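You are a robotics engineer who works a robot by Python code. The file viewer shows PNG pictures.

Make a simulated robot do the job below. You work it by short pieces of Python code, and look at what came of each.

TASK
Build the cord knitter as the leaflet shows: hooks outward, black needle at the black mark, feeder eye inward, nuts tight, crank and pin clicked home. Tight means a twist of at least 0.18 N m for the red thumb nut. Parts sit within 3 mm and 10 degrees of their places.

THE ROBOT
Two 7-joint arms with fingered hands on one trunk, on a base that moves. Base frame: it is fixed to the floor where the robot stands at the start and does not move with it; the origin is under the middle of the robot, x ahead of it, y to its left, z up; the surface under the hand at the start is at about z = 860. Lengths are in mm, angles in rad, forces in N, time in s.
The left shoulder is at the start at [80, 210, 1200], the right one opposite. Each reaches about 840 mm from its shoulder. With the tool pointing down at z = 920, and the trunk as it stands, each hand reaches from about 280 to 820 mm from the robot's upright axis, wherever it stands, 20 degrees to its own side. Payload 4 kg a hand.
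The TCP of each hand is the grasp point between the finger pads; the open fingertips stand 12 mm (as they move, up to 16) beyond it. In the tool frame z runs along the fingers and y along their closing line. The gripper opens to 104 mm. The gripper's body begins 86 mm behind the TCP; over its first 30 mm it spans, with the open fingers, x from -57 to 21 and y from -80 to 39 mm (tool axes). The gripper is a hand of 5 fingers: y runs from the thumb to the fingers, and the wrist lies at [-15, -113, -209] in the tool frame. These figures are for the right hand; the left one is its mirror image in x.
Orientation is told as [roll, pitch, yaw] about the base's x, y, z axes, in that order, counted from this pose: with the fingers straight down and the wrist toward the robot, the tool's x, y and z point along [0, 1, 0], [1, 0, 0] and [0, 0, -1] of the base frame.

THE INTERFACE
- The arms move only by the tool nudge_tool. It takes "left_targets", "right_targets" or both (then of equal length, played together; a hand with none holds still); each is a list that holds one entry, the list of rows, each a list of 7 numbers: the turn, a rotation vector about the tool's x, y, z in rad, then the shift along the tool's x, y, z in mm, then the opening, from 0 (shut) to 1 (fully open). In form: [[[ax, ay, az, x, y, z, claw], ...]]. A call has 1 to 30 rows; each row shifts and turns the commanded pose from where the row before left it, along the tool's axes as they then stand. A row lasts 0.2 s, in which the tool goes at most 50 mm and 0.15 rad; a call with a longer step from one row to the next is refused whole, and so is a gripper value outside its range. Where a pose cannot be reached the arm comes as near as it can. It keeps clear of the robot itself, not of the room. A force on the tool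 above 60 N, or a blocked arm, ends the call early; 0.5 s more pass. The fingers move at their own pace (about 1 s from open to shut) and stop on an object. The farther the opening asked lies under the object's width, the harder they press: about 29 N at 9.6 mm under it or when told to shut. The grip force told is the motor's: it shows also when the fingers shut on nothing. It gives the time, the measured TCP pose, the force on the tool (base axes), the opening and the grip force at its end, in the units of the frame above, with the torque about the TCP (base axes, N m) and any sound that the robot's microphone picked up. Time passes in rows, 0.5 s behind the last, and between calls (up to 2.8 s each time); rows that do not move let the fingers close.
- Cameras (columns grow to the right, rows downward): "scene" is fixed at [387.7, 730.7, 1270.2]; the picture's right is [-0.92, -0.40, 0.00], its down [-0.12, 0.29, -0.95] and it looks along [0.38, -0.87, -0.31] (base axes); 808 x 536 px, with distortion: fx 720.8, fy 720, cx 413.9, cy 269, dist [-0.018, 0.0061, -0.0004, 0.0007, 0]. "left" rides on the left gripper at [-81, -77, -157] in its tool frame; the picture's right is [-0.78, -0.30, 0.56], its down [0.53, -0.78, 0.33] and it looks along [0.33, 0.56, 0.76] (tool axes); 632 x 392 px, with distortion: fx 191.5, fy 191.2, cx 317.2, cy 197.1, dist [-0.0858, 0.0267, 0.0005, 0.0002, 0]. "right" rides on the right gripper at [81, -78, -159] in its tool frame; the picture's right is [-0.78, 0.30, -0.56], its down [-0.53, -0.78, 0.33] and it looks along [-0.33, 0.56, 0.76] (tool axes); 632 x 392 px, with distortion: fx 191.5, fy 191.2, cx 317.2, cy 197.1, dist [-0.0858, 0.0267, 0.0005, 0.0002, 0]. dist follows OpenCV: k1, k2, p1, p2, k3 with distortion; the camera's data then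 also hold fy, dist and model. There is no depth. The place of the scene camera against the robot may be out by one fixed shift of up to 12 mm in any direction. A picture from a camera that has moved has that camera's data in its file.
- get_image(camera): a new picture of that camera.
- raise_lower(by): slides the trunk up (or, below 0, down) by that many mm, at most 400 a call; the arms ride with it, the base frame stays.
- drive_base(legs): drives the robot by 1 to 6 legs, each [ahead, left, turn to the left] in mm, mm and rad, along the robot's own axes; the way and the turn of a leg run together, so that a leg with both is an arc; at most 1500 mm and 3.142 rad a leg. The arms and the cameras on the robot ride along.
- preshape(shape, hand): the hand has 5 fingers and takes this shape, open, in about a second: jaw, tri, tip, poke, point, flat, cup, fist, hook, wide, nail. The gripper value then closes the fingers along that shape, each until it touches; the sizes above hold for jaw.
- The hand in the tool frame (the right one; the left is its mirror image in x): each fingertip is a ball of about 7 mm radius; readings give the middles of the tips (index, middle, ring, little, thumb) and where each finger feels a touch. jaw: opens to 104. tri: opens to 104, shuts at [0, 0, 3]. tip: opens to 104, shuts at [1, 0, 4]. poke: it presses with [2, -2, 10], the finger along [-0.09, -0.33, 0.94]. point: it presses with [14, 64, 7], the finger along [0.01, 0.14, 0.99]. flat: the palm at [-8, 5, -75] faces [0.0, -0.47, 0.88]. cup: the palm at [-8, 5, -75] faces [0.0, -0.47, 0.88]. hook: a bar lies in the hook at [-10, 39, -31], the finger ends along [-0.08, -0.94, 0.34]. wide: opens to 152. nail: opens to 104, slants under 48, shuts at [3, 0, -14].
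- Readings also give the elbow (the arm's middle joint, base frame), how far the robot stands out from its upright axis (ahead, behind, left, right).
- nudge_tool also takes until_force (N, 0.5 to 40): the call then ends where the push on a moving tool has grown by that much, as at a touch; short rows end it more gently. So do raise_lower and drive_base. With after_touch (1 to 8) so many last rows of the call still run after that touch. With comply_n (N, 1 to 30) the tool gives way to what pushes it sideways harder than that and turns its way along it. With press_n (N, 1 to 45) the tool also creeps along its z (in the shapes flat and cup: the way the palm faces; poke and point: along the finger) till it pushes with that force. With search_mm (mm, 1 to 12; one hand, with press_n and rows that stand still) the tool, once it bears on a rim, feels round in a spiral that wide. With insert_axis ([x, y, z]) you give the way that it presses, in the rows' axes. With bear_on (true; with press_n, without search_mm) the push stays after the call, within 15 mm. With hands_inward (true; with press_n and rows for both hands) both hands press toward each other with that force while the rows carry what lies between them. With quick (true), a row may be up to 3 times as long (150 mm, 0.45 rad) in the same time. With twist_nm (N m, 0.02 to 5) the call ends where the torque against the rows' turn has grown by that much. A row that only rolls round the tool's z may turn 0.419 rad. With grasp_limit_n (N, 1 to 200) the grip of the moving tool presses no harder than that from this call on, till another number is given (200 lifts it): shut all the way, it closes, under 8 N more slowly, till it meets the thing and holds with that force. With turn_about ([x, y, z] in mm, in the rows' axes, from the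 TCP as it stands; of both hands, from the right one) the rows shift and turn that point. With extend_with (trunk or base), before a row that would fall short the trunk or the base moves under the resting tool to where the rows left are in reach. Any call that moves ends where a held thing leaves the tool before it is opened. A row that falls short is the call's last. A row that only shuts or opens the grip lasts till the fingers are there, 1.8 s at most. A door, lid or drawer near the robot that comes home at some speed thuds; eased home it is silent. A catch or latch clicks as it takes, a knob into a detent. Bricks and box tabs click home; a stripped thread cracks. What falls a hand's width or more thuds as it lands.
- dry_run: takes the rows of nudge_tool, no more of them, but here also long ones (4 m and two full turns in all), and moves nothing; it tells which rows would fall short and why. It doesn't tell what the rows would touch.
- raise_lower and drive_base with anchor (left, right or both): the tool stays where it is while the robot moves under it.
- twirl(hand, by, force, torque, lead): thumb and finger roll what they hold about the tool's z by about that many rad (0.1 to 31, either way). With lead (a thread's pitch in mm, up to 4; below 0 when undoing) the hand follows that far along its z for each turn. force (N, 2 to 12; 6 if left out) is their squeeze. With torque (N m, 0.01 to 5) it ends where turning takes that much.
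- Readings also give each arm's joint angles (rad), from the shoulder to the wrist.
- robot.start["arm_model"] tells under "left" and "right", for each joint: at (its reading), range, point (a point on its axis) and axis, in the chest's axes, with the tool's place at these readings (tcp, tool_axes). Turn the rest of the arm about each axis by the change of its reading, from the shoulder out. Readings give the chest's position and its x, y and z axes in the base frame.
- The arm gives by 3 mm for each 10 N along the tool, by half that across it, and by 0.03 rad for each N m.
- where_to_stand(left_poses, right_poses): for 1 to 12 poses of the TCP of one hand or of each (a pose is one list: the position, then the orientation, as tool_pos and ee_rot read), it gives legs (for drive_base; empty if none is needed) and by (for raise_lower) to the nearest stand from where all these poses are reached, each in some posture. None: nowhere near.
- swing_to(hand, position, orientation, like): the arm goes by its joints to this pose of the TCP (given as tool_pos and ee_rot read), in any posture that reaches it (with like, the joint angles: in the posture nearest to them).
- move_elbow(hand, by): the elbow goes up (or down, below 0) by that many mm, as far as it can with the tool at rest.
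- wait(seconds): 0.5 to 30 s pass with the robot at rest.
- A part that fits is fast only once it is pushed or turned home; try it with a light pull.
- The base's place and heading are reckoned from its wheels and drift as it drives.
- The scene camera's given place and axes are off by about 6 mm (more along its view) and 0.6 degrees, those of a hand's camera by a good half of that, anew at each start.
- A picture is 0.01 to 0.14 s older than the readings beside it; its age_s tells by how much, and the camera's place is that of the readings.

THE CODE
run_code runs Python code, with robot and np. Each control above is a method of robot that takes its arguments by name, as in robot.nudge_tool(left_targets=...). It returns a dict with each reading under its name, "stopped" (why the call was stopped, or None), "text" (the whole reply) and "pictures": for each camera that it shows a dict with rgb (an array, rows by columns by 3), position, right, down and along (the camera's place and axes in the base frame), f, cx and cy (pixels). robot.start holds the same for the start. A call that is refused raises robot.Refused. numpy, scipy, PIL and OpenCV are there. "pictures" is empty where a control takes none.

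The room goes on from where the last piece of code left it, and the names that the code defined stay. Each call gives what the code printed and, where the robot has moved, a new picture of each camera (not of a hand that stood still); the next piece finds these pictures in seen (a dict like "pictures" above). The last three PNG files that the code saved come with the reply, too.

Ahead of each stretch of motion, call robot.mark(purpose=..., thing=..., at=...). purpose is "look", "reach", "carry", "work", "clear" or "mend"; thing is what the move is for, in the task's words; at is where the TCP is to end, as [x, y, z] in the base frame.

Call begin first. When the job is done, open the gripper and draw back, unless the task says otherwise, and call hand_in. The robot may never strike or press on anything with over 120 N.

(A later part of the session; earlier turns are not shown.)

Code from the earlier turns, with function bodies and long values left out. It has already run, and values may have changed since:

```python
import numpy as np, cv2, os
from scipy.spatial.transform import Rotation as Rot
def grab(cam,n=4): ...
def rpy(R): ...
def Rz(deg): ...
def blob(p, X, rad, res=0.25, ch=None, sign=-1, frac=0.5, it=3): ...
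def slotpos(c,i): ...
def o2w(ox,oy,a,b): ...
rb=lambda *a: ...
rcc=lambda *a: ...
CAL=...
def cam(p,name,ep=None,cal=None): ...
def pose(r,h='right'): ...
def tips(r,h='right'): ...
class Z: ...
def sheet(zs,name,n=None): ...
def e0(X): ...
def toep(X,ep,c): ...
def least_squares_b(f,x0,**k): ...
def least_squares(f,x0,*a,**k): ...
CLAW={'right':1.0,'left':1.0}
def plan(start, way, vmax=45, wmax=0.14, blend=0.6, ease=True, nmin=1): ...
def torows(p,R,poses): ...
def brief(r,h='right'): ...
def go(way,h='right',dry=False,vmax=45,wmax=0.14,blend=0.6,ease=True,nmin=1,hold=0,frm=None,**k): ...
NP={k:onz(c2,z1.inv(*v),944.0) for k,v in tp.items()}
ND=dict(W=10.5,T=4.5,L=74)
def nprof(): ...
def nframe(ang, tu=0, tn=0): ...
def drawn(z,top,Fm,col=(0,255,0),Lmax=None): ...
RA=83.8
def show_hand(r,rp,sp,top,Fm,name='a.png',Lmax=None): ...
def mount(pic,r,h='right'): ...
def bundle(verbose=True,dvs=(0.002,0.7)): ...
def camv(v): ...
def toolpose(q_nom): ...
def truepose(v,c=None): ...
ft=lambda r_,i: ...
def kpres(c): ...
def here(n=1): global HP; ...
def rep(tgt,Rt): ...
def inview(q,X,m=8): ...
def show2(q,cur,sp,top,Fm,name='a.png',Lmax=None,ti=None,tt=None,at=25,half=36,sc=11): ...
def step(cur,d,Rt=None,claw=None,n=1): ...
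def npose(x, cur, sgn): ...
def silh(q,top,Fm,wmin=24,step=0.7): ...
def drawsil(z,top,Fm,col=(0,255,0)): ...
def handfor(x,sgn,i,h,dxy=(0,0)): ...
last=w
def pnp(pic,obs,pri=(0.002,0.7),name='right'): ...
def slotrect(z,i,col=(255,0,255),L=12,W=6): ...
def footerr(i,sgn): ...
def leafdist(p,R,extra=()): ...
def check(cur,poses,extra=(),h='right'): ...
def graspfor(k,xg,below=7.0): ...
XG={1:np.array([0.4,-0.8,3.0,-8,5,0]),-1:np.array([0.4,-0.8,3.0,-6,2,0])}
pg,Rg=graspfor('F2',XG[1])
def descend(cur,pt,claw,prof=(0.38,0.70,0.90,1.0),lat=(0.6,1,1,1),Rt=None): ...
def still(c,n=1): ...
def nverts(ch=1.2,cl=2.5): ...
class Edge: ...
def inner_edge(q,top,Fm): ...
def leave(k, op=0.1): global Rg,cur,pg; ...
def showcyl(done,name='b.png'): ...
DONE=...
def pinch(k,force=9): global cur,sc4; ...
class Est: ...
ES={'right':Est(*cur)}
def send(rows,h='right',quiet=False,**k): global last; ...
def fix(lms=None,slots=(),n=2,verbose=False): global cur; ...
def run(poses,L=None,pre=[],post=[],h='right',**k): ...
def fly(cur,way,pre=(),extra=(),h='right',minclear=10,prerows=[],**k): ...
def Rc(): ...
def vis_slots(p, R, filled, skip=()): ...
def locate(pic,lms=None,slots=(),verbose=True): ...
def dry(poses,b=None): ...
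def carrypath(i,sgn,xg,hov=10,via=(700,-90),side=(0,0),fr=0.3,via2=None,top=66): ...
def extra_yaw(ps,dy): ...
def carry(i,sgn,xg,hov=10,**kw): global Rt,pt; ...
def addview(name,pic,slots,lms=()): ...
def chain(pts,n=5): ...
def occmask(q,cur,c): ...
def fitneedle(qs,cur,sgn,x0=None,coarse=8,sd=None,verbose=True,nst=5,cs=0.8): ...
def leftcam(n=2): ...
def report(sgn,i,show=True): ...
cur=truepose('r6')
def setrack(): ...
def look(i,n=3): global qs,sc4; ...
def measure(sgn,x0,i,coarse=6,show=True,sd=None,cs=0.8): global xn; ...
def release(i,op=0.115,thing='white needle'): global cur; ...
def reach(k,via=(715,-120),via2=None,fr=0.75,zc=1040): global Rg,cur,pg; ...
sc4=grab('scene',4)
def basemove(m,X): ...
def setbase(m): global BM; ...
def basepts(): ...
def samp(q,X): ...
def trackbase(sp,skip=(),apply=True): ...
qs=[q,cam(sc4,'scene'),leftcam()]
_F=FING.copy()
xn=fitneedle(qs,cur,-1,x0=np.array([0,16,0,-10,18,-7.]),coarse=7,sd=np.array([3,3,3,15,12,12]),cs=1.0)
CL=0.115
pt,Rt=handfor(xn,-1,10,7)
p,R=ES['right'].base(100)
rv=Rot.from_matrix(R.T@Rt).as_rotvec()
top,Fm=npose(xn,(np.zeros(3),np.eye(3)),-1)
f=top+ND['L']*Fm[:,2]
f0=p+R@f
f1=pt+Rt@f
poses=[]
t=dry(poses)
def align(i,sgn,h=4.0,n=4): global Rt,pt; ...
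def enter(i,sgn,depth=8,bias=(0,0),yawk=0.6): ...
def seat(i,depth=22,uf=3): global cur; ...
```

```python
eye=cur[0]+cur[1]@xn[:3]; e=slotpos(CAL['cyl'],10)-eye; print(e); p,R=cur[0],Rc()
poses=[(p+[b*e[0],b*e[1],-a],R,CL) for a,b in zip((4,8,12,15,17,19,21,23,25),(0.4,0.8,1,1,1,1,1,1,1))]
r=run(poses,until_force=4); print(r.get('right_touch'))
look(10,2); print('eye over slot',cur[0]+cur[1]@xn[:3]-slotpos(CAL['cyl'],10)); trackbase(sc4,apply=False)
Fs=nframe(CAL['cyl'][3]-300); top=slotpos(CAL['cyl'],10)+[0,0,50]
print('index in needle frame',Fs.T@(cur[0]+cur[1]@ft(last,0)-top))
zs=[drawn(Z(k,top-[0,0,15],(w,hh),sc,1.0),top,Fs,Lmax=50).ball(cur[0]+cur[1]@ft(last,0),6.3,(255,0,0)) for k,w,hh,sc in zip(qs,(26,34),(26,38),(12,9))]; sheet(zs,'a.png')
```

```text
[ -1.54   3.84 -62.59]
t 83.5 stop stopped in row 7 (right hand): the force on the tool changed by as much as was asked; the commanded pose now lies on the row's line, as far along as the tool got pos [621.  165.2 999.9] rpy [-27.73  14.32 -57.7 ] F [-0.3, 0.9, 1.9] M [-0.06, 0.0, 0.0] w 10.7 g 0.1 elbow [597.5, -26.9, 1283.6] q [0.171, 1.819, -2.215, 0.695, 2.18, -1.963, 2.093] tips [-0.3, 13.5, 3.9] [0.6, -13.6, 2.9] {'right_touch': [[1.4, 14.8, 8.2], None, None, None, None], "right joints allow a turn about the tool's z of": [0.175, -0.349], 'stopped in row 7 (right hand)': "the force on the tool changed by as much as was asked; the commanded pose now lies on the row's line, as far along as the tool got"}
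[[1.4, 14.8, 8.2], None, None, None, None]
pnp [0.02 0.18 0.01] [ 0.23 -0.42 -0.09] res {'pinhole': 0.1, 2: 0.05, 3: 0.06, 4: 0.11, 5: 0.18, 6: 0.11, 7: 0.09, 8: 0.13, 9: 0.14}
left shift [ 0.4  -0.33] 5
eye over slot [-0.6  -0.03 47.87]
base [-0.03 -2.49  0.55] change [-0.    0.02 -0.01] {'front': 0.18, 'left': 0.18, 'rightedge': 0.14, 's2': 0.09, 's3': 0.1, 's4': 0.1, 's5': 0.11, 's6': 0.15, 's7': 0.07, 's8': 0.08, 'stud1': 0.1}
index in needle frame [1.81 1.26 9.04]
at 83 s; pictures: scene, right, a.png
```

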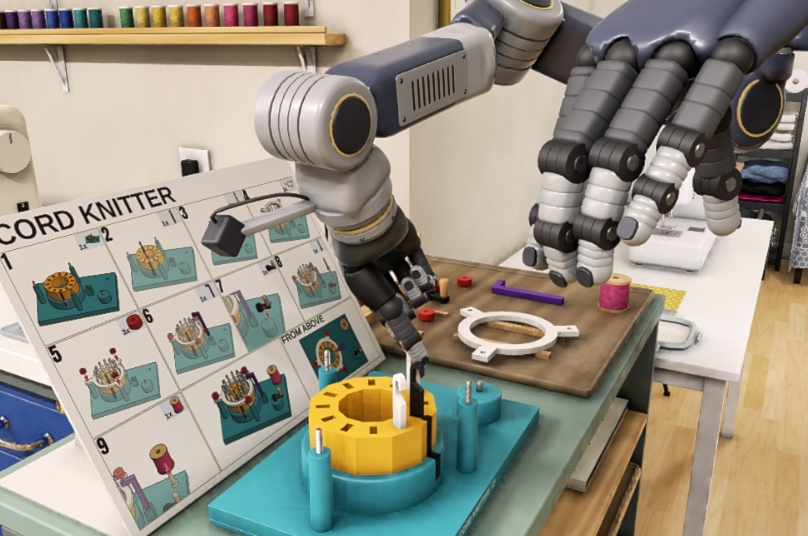

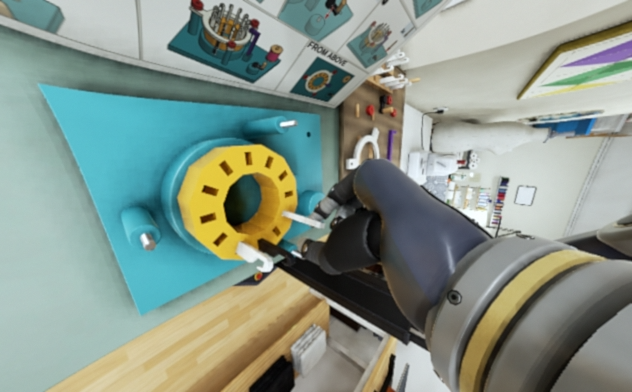

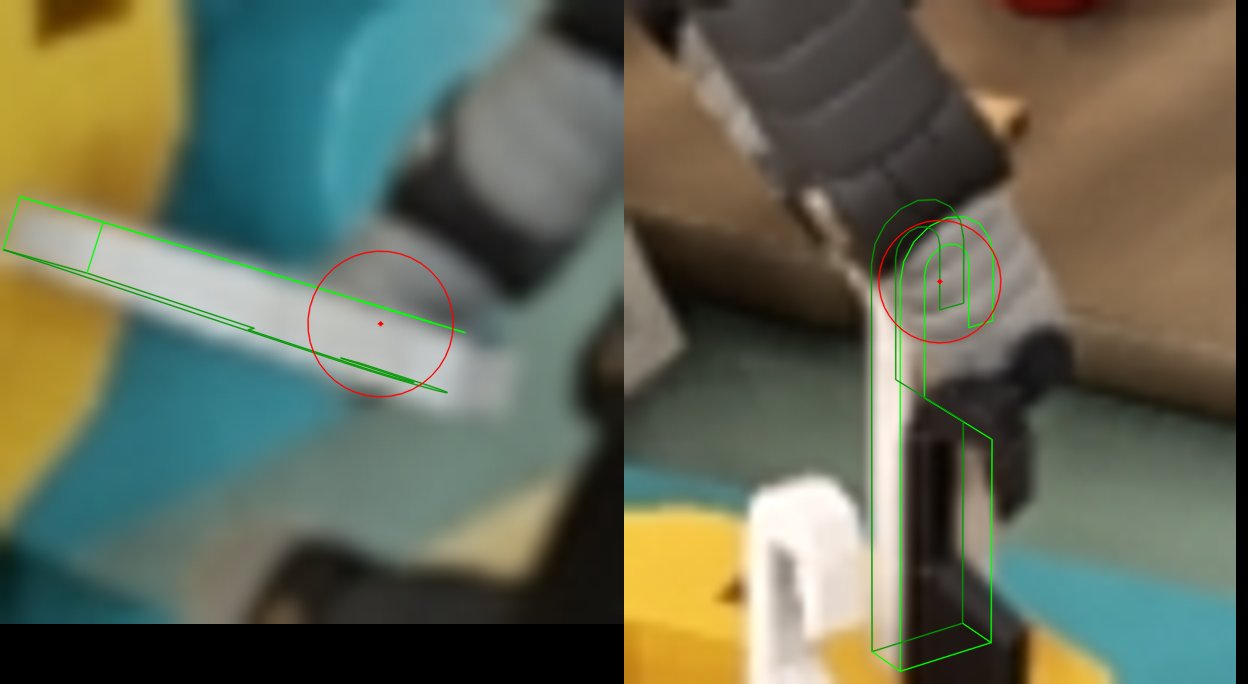

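```python
robot.mark(purpose='mend',thing='free the fingertip from the hook',at=(cur[0]+10*Fs[:,0]-[0,0,6]).tolist())
u=Fs[:,0]; R=Rc(); ES['right']=Est(cur[0],cur[1])
rows=step(cur,4*u-[0,0,3.5],n=4)+still(CL,4)
r=send(rows); print(r.get('right_touch')); print('F in needle frame',Fs.T@r['right_mean force'])
look(10,2); trackbase(sc4,apply=False); top=slotpos(CAL['cyl'],10)+[0,0,56]
print('index in needle frame',Fs.T@(cur[0]+cur[1]@ft(last,0)-top))
zs=[drawn(Z(k,top-[0,0,15],(w,hh),sc,1.0),top,Fs,Lmax=56).ball(cur[0]+cur[1]@ft(last,0),6.3,(255,0,0)) for k,w,hh,sc in zip(qs,(26,34),(26,38),(12,9))]; sheet(zs,'a.png')
```

```text
t 85.1 stop None pos [621.  160.8 997.7] rpy [-27.73  14.27 -57.81] F [0.8, 1.5, 4.2] M [-0.08, 0.01, 0.03] w 11.9 g 0.1 elbow [597.3, -30.2, 1284.2] q [0.187, 1.824, -2.21, 0.726, 2.18, -1.955, 2.107] tips [1.4, 13.0, 3.8] [0.6, -13.6, 2.9] {'left_mean force': [-0.12, -0.11, -0.08], 'right_mean force': [0.86, 0.97, 3.85], 'right_touch': [[-0.8, 13.7, 6.5], None, None, None, None], "right joints allow a turn about the tool's z of": [0.175, -0.349]}
[[-0.8, 13.7, 6.5], None, None, None, None]
F in needle frame [-1.29  0.17 -3.85]
pnp [ 0.1   0.12 -0.01] [0.78 0.74 0.81] res {'pinhole': 0.1, 2: 0.09, 3: 0.1, 4: 0.14, 5: 0.14, 6: 0.14, 7: 0.12, 8: 0.23, 9: 0.05}
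left shift [ 0.37 -0.26] 5
base [-0.03 -2.49  0.55] change [-0.    0.02 -0.01] {'front': 0.18, 'left': 0.17, 'rightedge': 0.15, 's2': 0.1, 's3': 0.1, 's4': 0.1, 's5': 0.12, 's6': 0.15, 's7': 0.06, 's8': 0.07, 'stud1': 0.1}
index in needle frame [ 3.92  2.45 17.44]
at 85 s; pictures: scene, right, a.png
```

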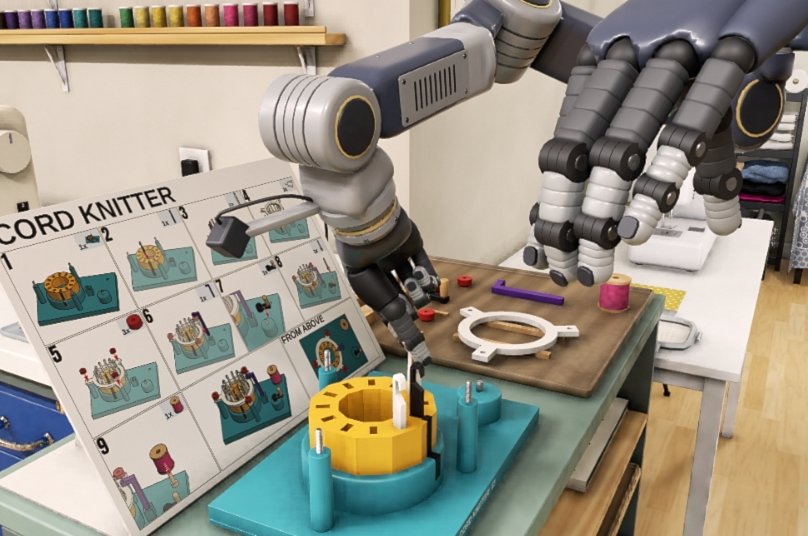

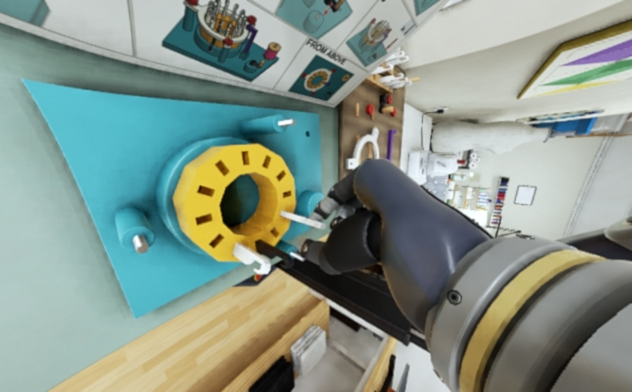

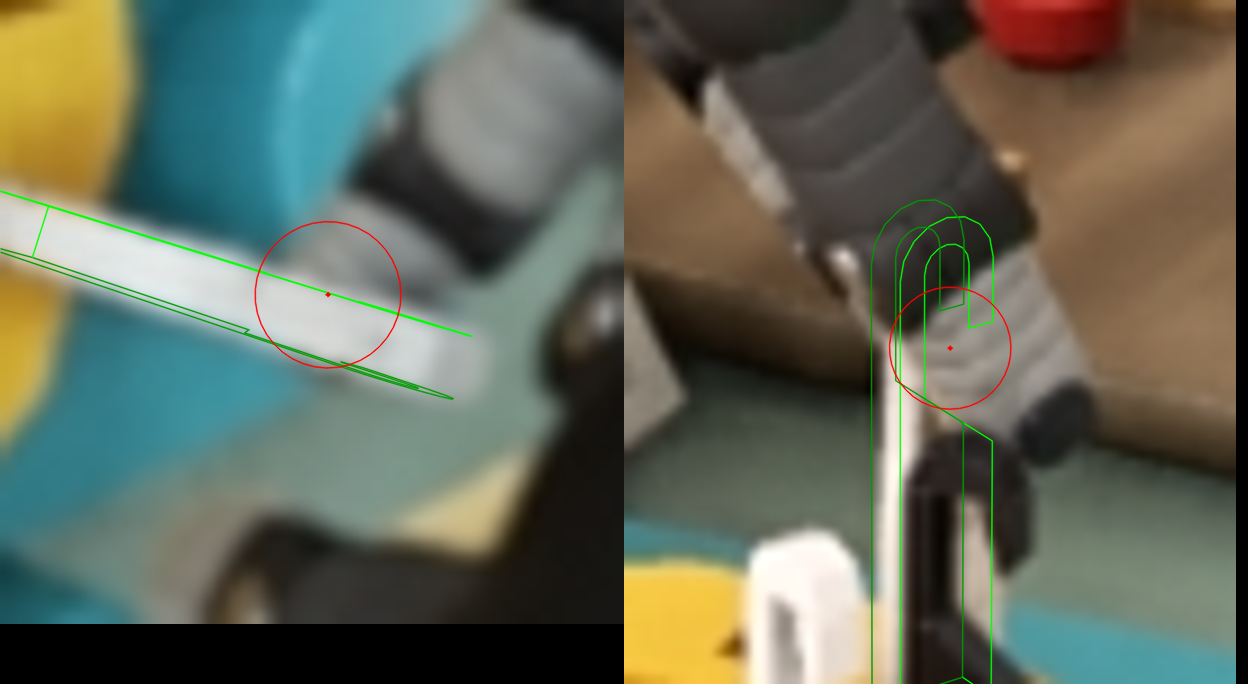

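```python
def probe(d,n=5,hold=3):
    global top
    r=send(step(cur,Fs@np.array(d,float),n=n)+still(CLAW['right'],hold)); print(r.get('right_touch')); print('F in needle frame',Fs.T@r['right_mean force'])
    look(10,2); trackbase(sc4,apply=False)
    print('index in needle frame',Fs.T@(cur[0]+cur[1]@ft(last,0)-top))
    zs=[drawn(Z(k,top-[0,0,15],(w,hh),sc,1.0),top,Fs,Lmax=56).ball(cur[0]+cur[1]@ft(last,0),6.3,(255,0,0)) for k,w,hh,sc in zip(qs,(26,34),(26,38),(12,9))]; sheet(zs,'a.png')
probe([6,1.5,1.0])
```

```text
t 87.2 stop None pos [618.9 159.5 998.3] rpy [-27.39  14.32 -57.64] F [7.6, 10.4, 7.0] M [-0.14, -0.04, 0.11] w 12.6 g 0.1 elbow [601.5, -36.6, 1288.1] q [0.206, 1.838, -2.201, 0.768, 2.18, -1.936, 2.124] tips [0.5, 11.7, 2.7] [0.6, -13.6, 2.9] {'left_mean force': [-0.1, 0.13, -0.15], 'right_mean force': [7.54, 9.1, 6.76], 'right_touch': [[0.2, 12.5, 5.1], None, None, None, None], "right joints allow a turn about the tool's z of": [0.175, -0.349]}
[[0.2, 12.5, 5.1], None, None, None, None]
F in needle frame [-11.76   1.13  -6.76]
pnp [0.02 0.18 0.02] [ 0.42 -1.19 -0.48] res {'pinhole': 0.17, 2: 0.12, 3: 0.03, 4: 0.18, 5: 0.14, 6: 0.2, 7: 0.14, 8: 0.11, 9: 0.04}
left shift [ 1.08 -0.11] 4
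base [-0.05 -2.5   0.55] change [-0.02  0.01 -0.01] {'front': 0.18, 'left': 0.16, 'rightedge': 0.14, 's2': 0.09, 's3': 0.1, 's4': 0.08, 's5': 0.12, 's6': 0.14, 's7': 0.07, 's8': 0.08, 'stud1': 0.1}
index in needle frame [ 5.17  2.48 16.53]
at 87 s; pictures: scene, a.png
```

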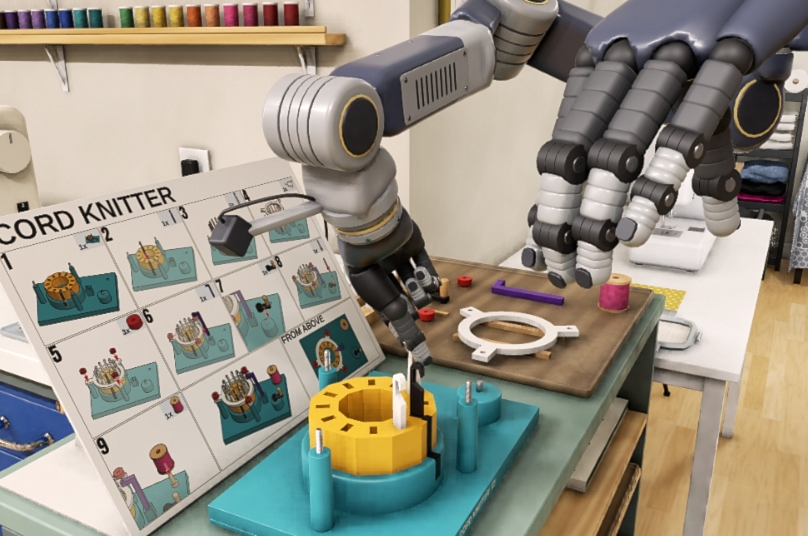

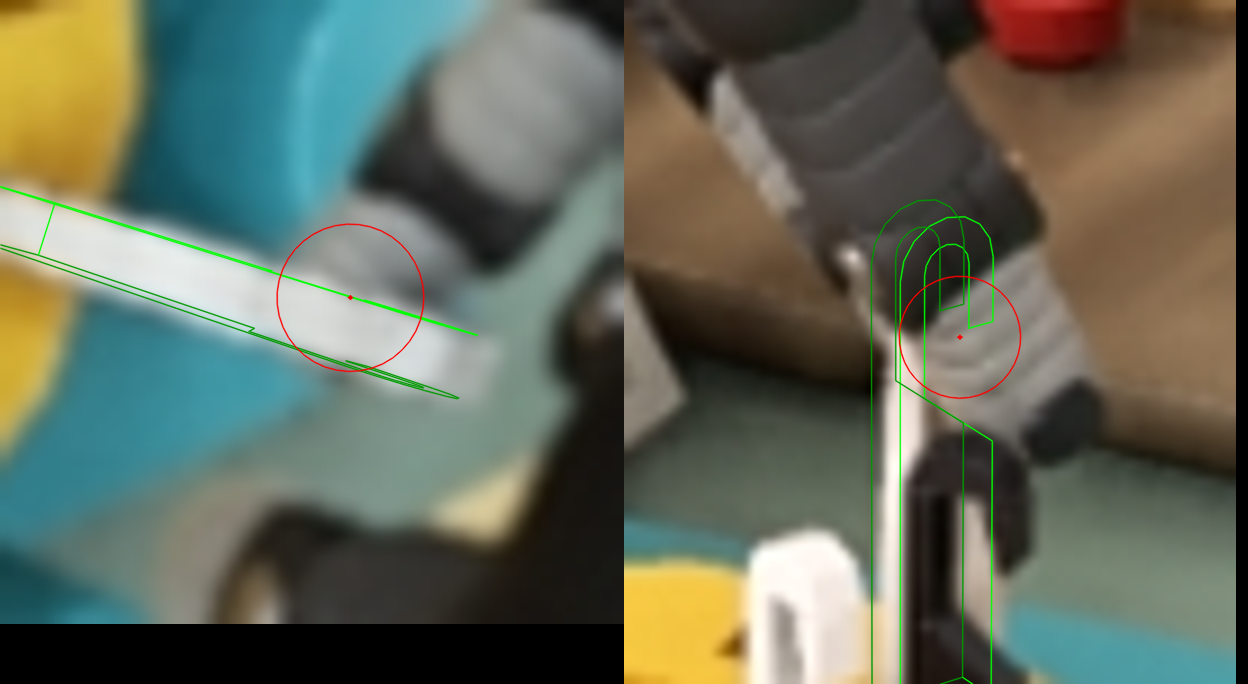

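```python
probe([-4,3.5,0],n=5,hold=5)
```

```text
t 89.6 stop None pos [621.2 160.9 998.2] rpy [-27.67  14.5  -57.64] F [-0.5, 10.4, 8.5] M [-0.21, 0.06, 0.02] w 13.2 g 0.0 elbow [599.2, -37.2, 1285.1] q [0.199, 1.826, -2.203, 0.737, 2.175, -1.95, 2.103] tips [-0.5, 13.7, 4.1] [0.6, -13.6, 2.9] {'left_mean force': [-0.1, -0.17, 0.08], 'right_mean force': [-0.47, 9.33, 8.7], 'right_touch': [[-1.1, 13.9, 5.3], None, None, None, None], "right joints allow a turn about the tool's z of": [0.175, -0.349]}
[[-1.1, 13.9, 5.3], None, None, None, None]
F in needle frame [-7.46 -5.63 -8.7 ]
pnp [-0.03  0.12 -0.03] [-0.9  -0.47 -1.02] res {'pinhole': 0.15, 2: 0.16, 3: 0.01, 4: 0.21, 5: 0.18, 6: 0.1, 7: 0.14, 8: 0.15, 9: 0.05}
left shift [ 1.3  -0.54] 3
base [-0.07 -2.54  0.55] change [-0.04 -0.03 -0.  ] {'front': 0.17, 'left': 0.16, 'rightedge': 0.14, 's2': 0.09, 's3': 0.1, 's4': 0.09, 's5': 0.11, 's6': 0.15, 's7': 0.05, 's8': 0.08, 'stud1': 0.09}
index in needle frame [ 5.57  4.18 16.97]
at 90 s; pictures: scene, a.png
```

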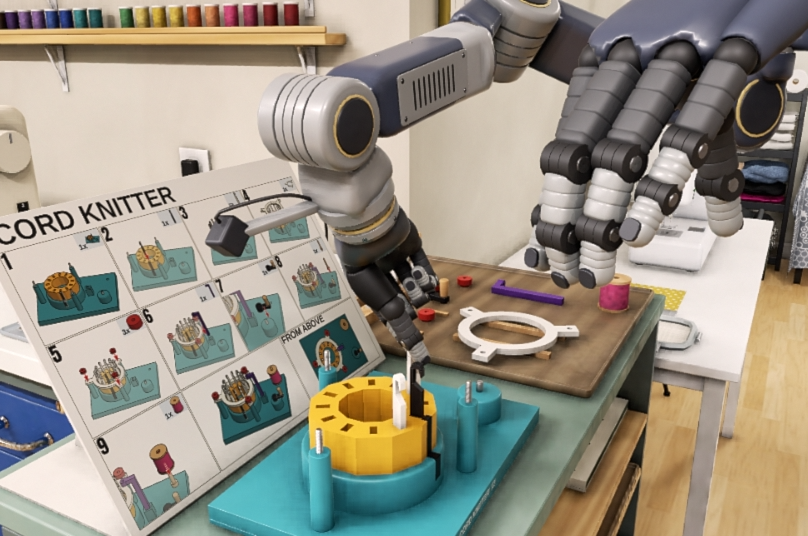

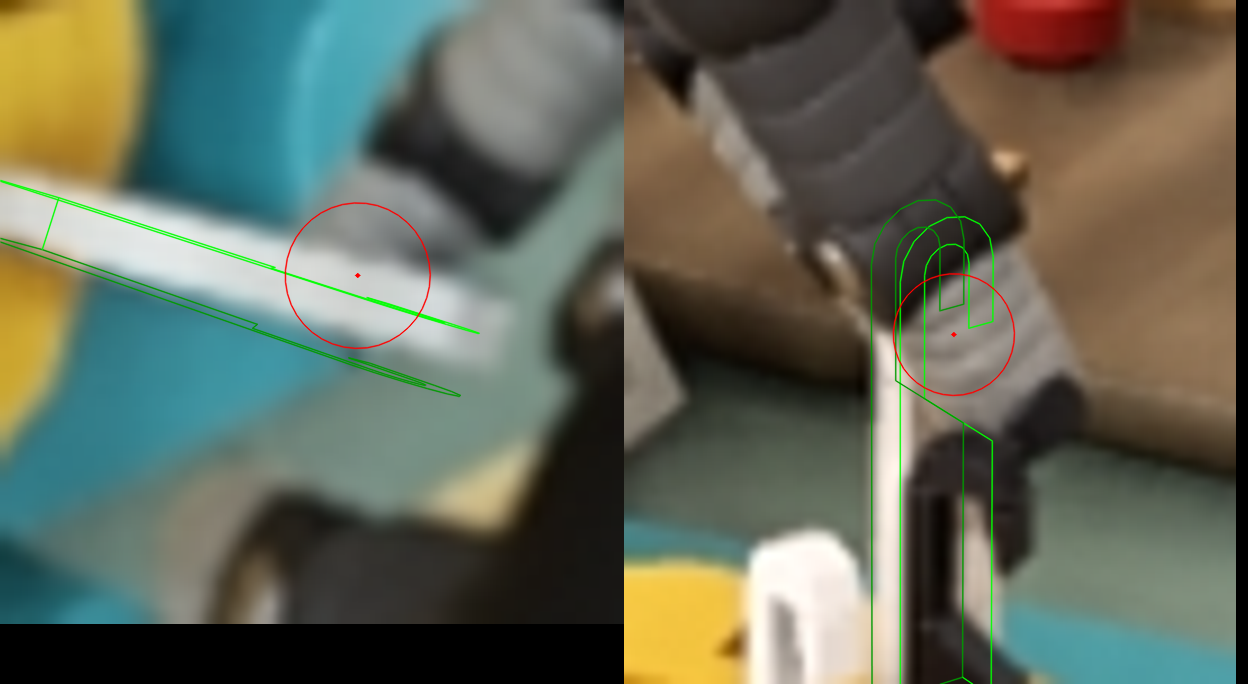

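```python
def twist(ang,d,axis=1,n=6,hold=3):
    p,R=cur; c=p+R@np.array([0,13.5,3.9]); poses=[]
    for k in range(1,n+1):
        a=k/n; Q=Rot.from_rotvec(Fs[:,axis]*np.radians(ang)*a).as_matrix(); poses.append((c+Q@(p-c)+Fs@np.array(d,float)*min(1,2.5*a),Q@R,CLAW['right']))
    rows=torows(p,R,poses); t=robot.dry_run(right_targets=[rows])['text'].split('\n')[0]; print(t)
    if 'every' not in t: return
    r=send(rows+still(CLAW['right'],hold)); print(r.get('right_touch')); print('F in needle frame',Fs.T@r['right_mean force'])
    look(10,2); trackbase(sc4,apply=False)
    print('index in needle frame',Fs.T@(cur[0]+cur[1]@ft(last,0)-top))
    zs=[drawn(Z(k,top-[0,0,15],(w,hh),sc,1.0),top,Fs,Lmax=56).ball(cur[0]+cur[1]@ft(last,0),6.3,(255,0,0)) for k,w,hh,sc in zip(qs,(26,34),(26,38),(12,9))]; sheet(zs,'a.png')
twist(18,[-2.5,1.0,-0.5])
```

```text
every row is in reach
t 92.0 stop None pos [622.9 155.4 996.7] rpy [ -9.68  21.03 -52.37] F [-0.5, 0.4, -0.4] M [0.01, 0.05, 0.04] w 10.9 g 0.2 elbow [639.0, -105.4, 1301.8] q [0.468, 1.88, -1.906, 1.204, 1.922, -1.693, 2.407] tips [0.7, 13.5, 3.9] [0.6, -13.6, 2.9] {'left_mean force': [0.03, 0.19, 0.29], 'right_mean force': [0.04, 0.02, 0.18], "right joints allow a turn about the tool's z of": [1.047, 0.0]}
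None
F in needle frame [-0.04  0.02 -0.18]
pnp [0.03 0.05 0.06] [ 0.59  0.26 -0.38] res {'pinhole': 0.19, 2: 0.13, 3: 0.08, 4: 0.4, 5: 0.07, 6: 0.06, 7: 0.09, 8: 0.1, 9: 0.03}
left shift [ 0.25 -0.03] 7
base [-0.09 -2.56  0.54] change [-0.07 -0.06 -0.02] {'front': 0.18, 'left': 0.18, 'rightedge': 0.12, 's2': 0.1, 's3': 0.09, 's4': 0.1, 's5': 0.12, 's6': 0.13, 's7': 0.05, 's8': 0.09, 'stud1': 0.09}
index in needle frame [ 4.87  8.45 19.57]
at 92 s; pictures: scene, right, a.png
```

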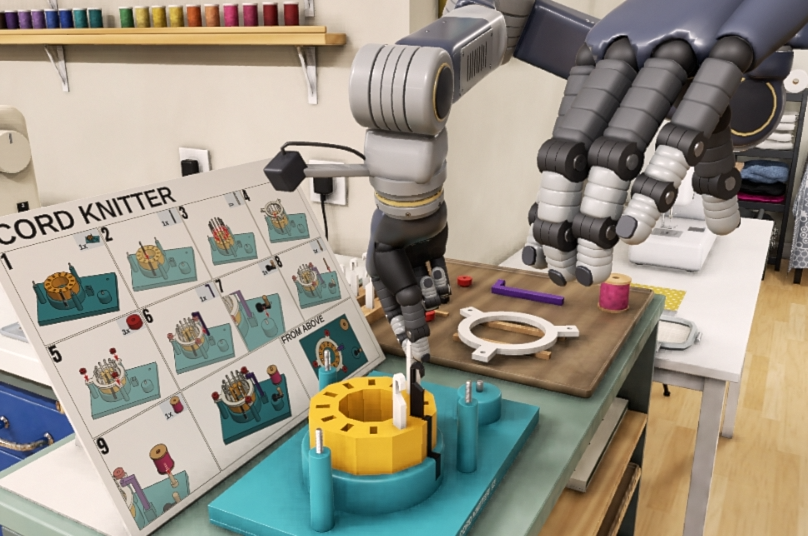

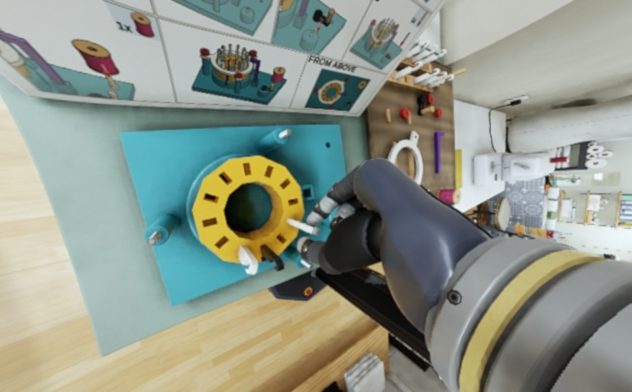

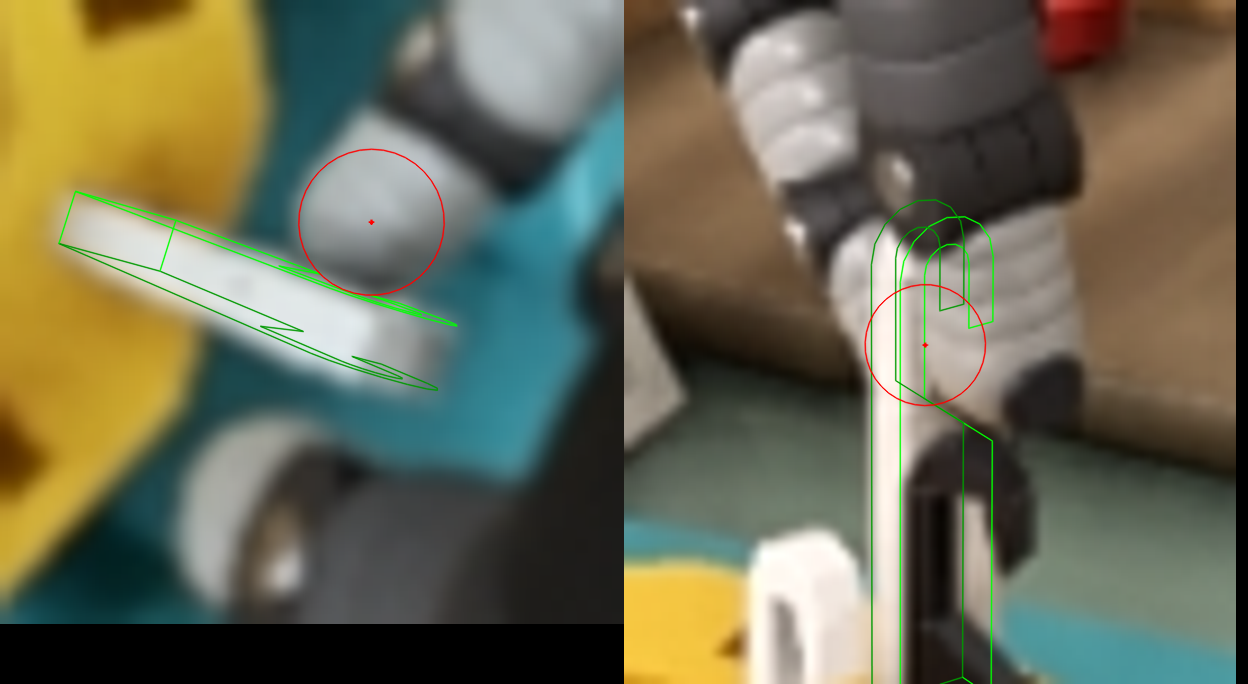

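```python
FING=_F.copy(); BELOW=6.3; DONE.append(10); ES['right']=Est(*cur); ES['right'].L=0
XG[-1]=np.array([0.4,0,2.8,-8,5,-4]); XG[1]=np.array([0.4,0,2.8,-8,6,-4])
p,R=cur; sh=4*Fs[:,1]
robot.mark(purpose='clear',thing='white needle',at=(p+sh+[0,0,38]).tolist())
r=run([(p+sh+[0,0,2],R,0.13),(p+sh+[0,0,14],R,0.13),(p+sh+[0,0,38],R,0.13)]); print(r.get('right_touch'))
here(1); cur=toolpose(HP); showcyl(DONE)
```

```text
t 93.1 stop None pos [ 627.5  154.3 1035.3] rpy [ -9.68  21.03 -52.37] F [0.4, -0.1, -0.8] M [0.0, -0.02, 0.01] w 10.9 g 0.0 elbow [640.3, -109.7, 1300.2] q [0.489, 1.899, -1.792, 1.171, 1.89, -1.812, 2.386] tips [0.7, 13.5, 3.9] [0.6, -13.6, 2.9] {"right joints allow a turn about the tool's z of": [0.698, 0.0]}
None
at 93 s; pictures: scene, right, b.png
```

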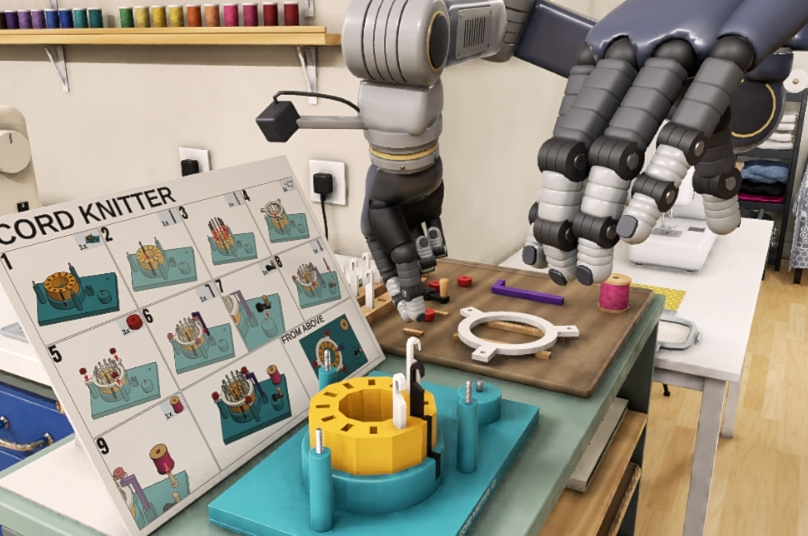

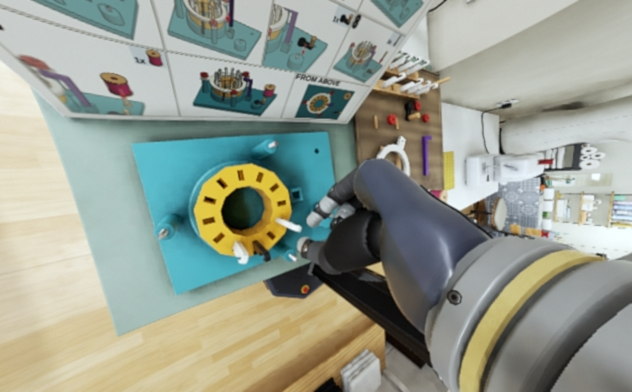

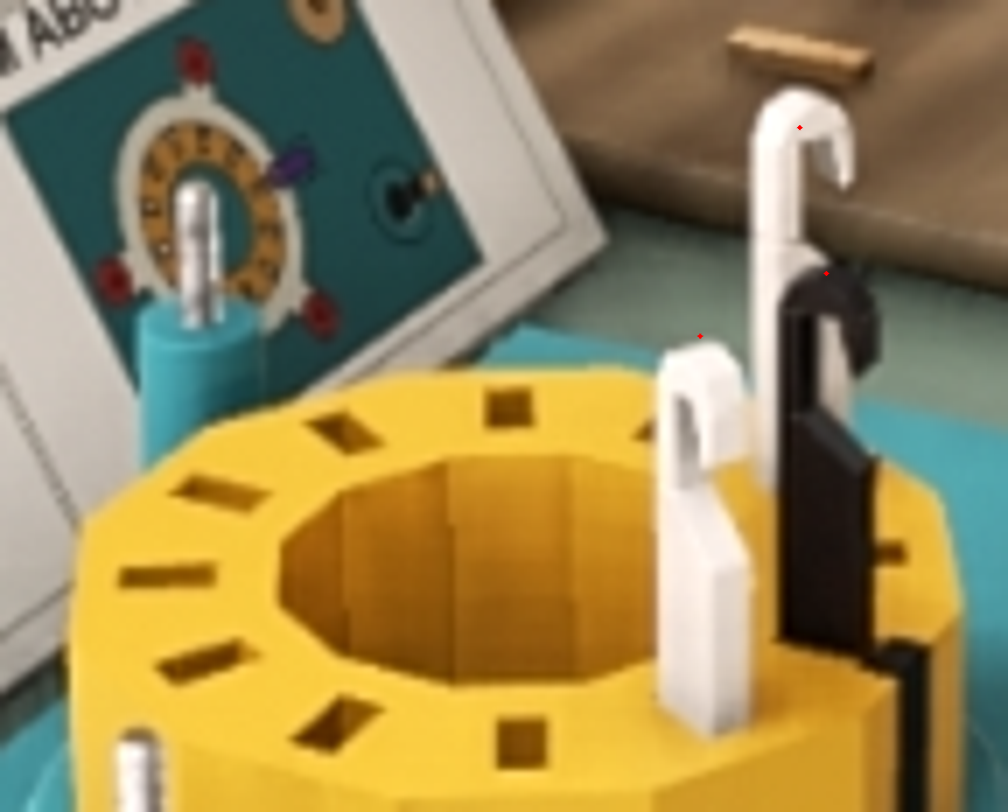

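```python
def pinch(k,force=4):
    global cur,sc4
    b=ES['right'].base(100)
    r=run(descend(b,pg,0.15),quiet=True)
    q=fix(); e=cur[0]-pg; print('err',e)
    if np.abs(e).max()>4.5: raise RuntimeError('far off')
    rows=step(cur,-0.85*e,claw=0.11,n=1 if np.abs(e).max()<2.2 else 2) if np.abs(e).max()>0.9 else []
    r=send(rows+still(0.0),grasp_limit_n=force); print(r.get('right_touch'))
    q=fix(); print('err',cur[0]-pg)
    t=r.get('right_touch')
    if not t or t[0] is None or t[4] is None: raise RuntimeError('no touch')
    return q
HT={i:51+5*np.cos(np.radians(30*(i-9))) for i in range(12)}
reach('F1',via2=(655,110,0.35),via=(705,-110),fr=0.85,zc=1038)
q=pinch('F1'); sc4=grab('scene',2)
zz=show2(q,cur,sc4,NP['F1'],nframe(RA-90),Lmax=60.5,half=24)
```

```text
19 rows; leaflet clearance 48; every row is in reach
t 97.4 stop None pos [ 833.3 -195.   964.8] rpy [-5.1   8.25 79.7 ] F [-0.4, -1.1, 0.4] M [0.0, -0.03, 0.0] w 13.5 g 0.1 elbow [564.2, -436.5, 1128.0] q [1.73, 1.342, -1.314, 1.361, 1.63, -1.382, -0.922] tips [-0.3, 15.0, 4.0] [0.4, -15.9, 2.1] {"right joints allow a turn about the tool's z of": [3.665, -2.094]}
hover err [-1.58 -0.09 22.11] [-0.29  0.24  0.31] est e [-0.68 -0.02 -0.35]
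err [ 0.06 -0.11  0.3 ]
t 100.5 stop None pos [ 835.  -195.8  942.5] rpy [-5.04  8.08 79.58] F [0.3, -0.9, 0.8] M [-0.01, -0.04, -0.02] w 1.9 g 4.1 elbow [563.6, -431.4, 1113.9] q [1.73, 1.297, -1.335, 1.351, 1.595, -1.354, -0.942] tips [1.9, 7.8, 4.1] [-0.7, -9.1, 3.0] {'left_mean force': [0.11, 0.06, -0.18], 'right_mean force': [0.32, -0.02, -0.01], 'right_touch': [[1.1, 2.8, 4.4], None, None, None, [0.1, -3.2, 2.6]], "right joints allow a turn about the tool's z of": [2.269, -2.094]}
[[1.1, 2.8, 4.4], None, None, None, [0.1, -3.2, 2.6]]
err [ 0.05 -0.04  0.31]
at 101 s; pictures: scene, right, a.png
```

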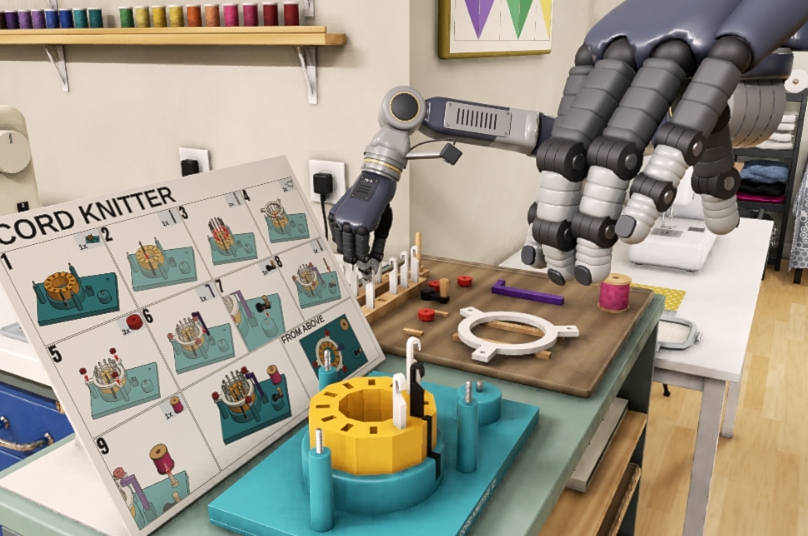

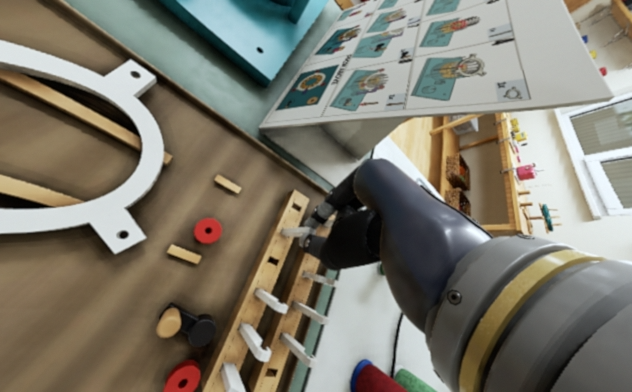

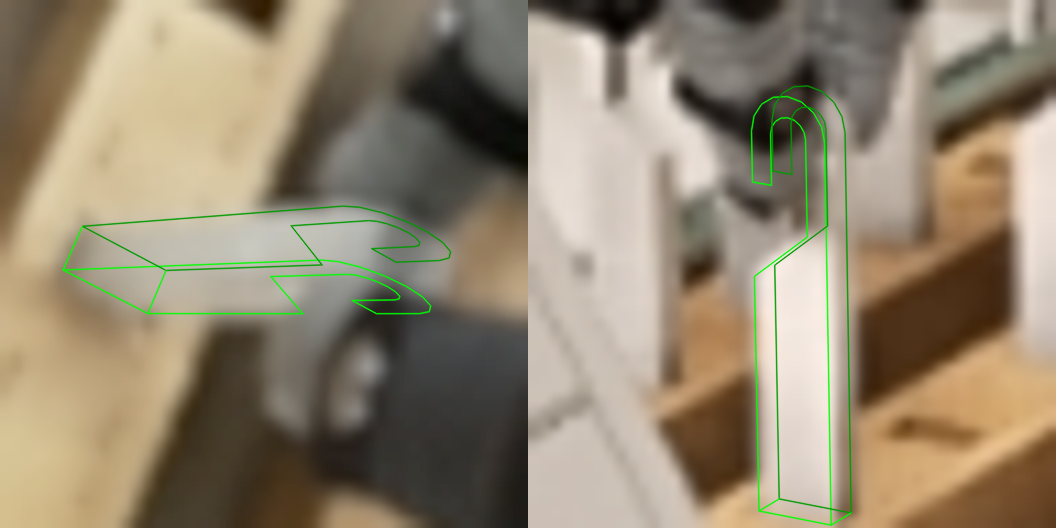

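```python
carry(9,-1,XG[-1],side=(-10,-6),via=(700,-100),fr=0.35,via2=(660,95,0.85),top=26)
measure(-1,XG[-1],9,coarse=(12,9),cs=1.0)
```

```text
16 rows; leaflet clearance 51; every row is in reach
t 104.2 stop None pos [ 646.   148.8 1036.9] rpy [-5.39  7.91 -8.59] F [-0.3, 0.2, -0.5] M [0.01, 0.01, 0.05] w 0.6 g 3.2 elbow [654.5, -119.9, 1265.3] q [0.548, 1.791, -1.602, 1.442, 1.342, -1.829, 1.876] tips [0.7, 6.3, 3.8] [0.6, -7.7, 3.0] {'right_touch': [[1.6, 4.7, 1.0], None, None, None, [1.2, -2.4, 0.2]], "right joints allow a turn about the tool's z of": [1.222, -3.142]}
[[1.6, 4.7, 1.0], None, None, None, [1.2, -2.4, 0.2]]
pnp [-0.02  0.11  0.01] [ 0.76 -1.07 -0.84] res {2: 0.24, 3: 0.04, 4: 0.11, 5: 0.12, 6: 0.29, 7: 0.09, 8: 0.05}
left shift [-0.15 -0.04] 7
x [ -0.54   1.68   1.83 -18.08  -1.36   1.99] scores [10.21 11.82  6.5 ] foot in tool [-2.57 23.52 68.83]
foot - slot: world [ 11.1  -10.41  13.  ] radial,tangent [ 9.57 11.82] lean r,t [7.51 9.63] yaw err -5.7
hand err [-1.7   0.79  0.57] [-0.07  0.08 -0.04] est e [-0.89  0.48  0.33]
at 104 s; pictures: scene, right, a.png
```

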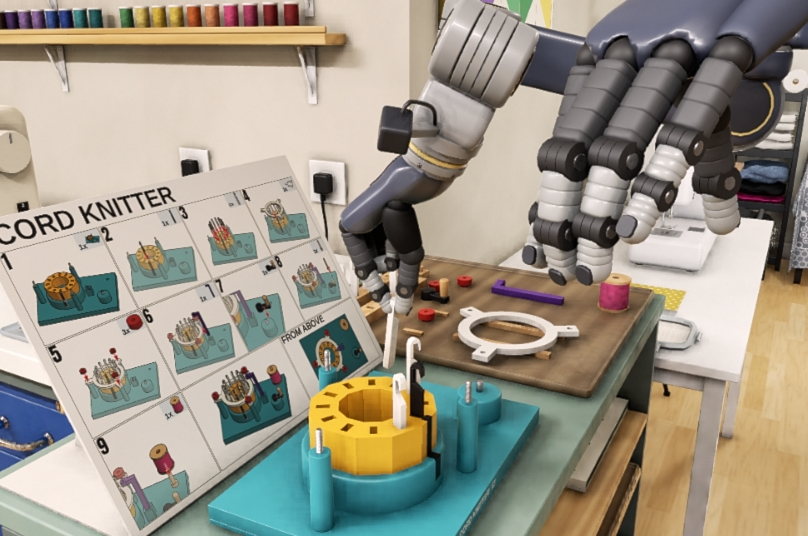

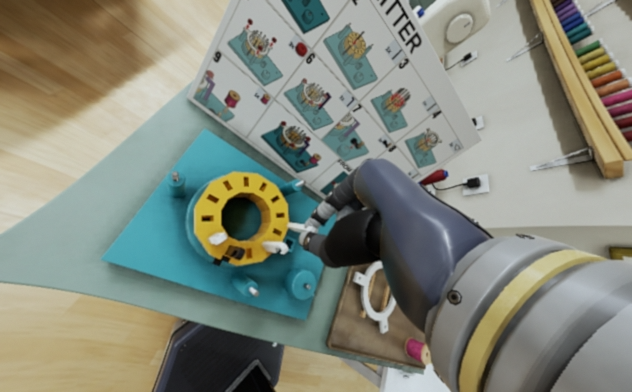

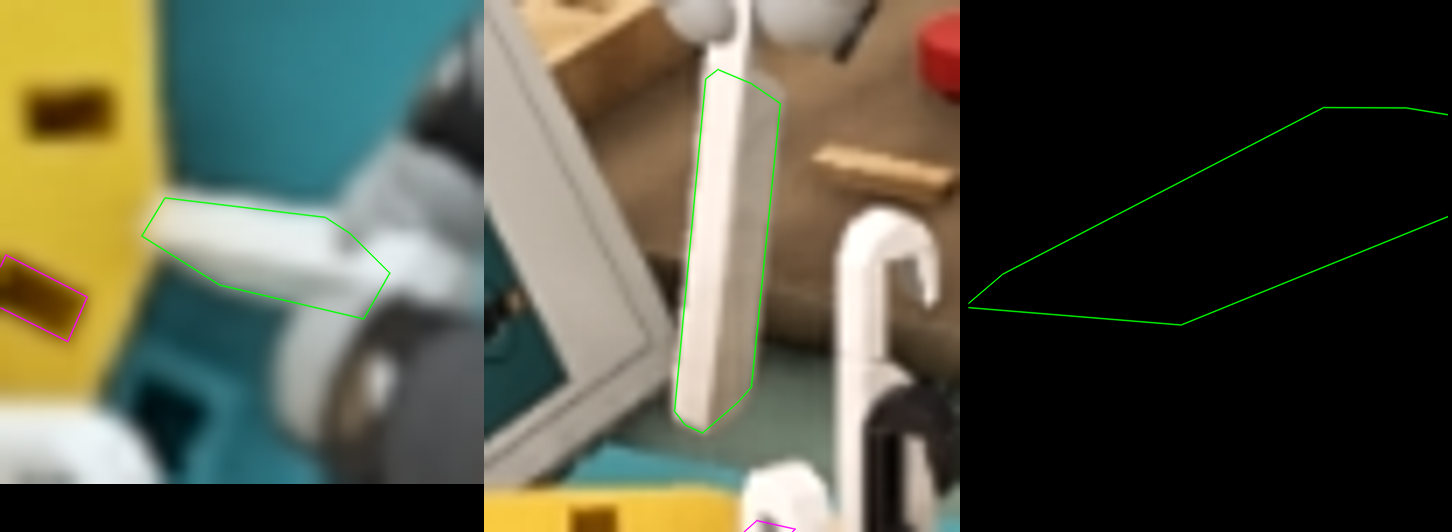

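```python
align(9,-1,5,4)
measure(-1,xn,9,coarse=6)
```

```text
t 105.3 stop None pos [ 648.5  148.6 1029.4] rpy [ 1.83 17.93 -1.89] F [0.3, 0.3, -0.5] M [0.02, 0.01, 0.0] w 0.7 g 3.0 elbow [666.7, -164.8, 1242.1] q [0.702, 1.717, -1.499, 1.497, 1.375, -1.686, 1.752] tips [0.7, 6.3, 3.8] [0.6, -7.7, 3.0] {'right_touch': [[1.1, 3.7, 1.1], None, None, None, [0.8, -2.2, 0.6]], "right joints allow a turn about the tool's z of": [1.396, -2.967]}
[[1.1, 3.7, 1.1], None, None, None, [0.8, -2.2, 0.6]]
pnp [ 0.05  0.04 -0.02] [0.79 0.13 1.62] res {2: 0.26, 3: 0.18, 4: 0.06, 5: 0.13, 6: 0.12, 7: 0.02, 8: 0.28, 11: 0.37}
left shift [ 0.05 -0.02] 7
x [ -0.39   1.33   0.57 -17.88  -0.93   3.13] scores [10.1  12.32  7.67] foot in tool [-2.12 22.93 67.66]
foot - slot: world [1.16 0.87 6.6 ] radial,tangent [-0.95  1.09] lean r,t [-0.31 -0.03] yaw err -1.2
hand err [1.1  0.38 0.29] [ 0.06 -0.19 -0.  ] est e [0.79 0.28 0.06]
at 105 s; pictures: scene, right, a.png
```

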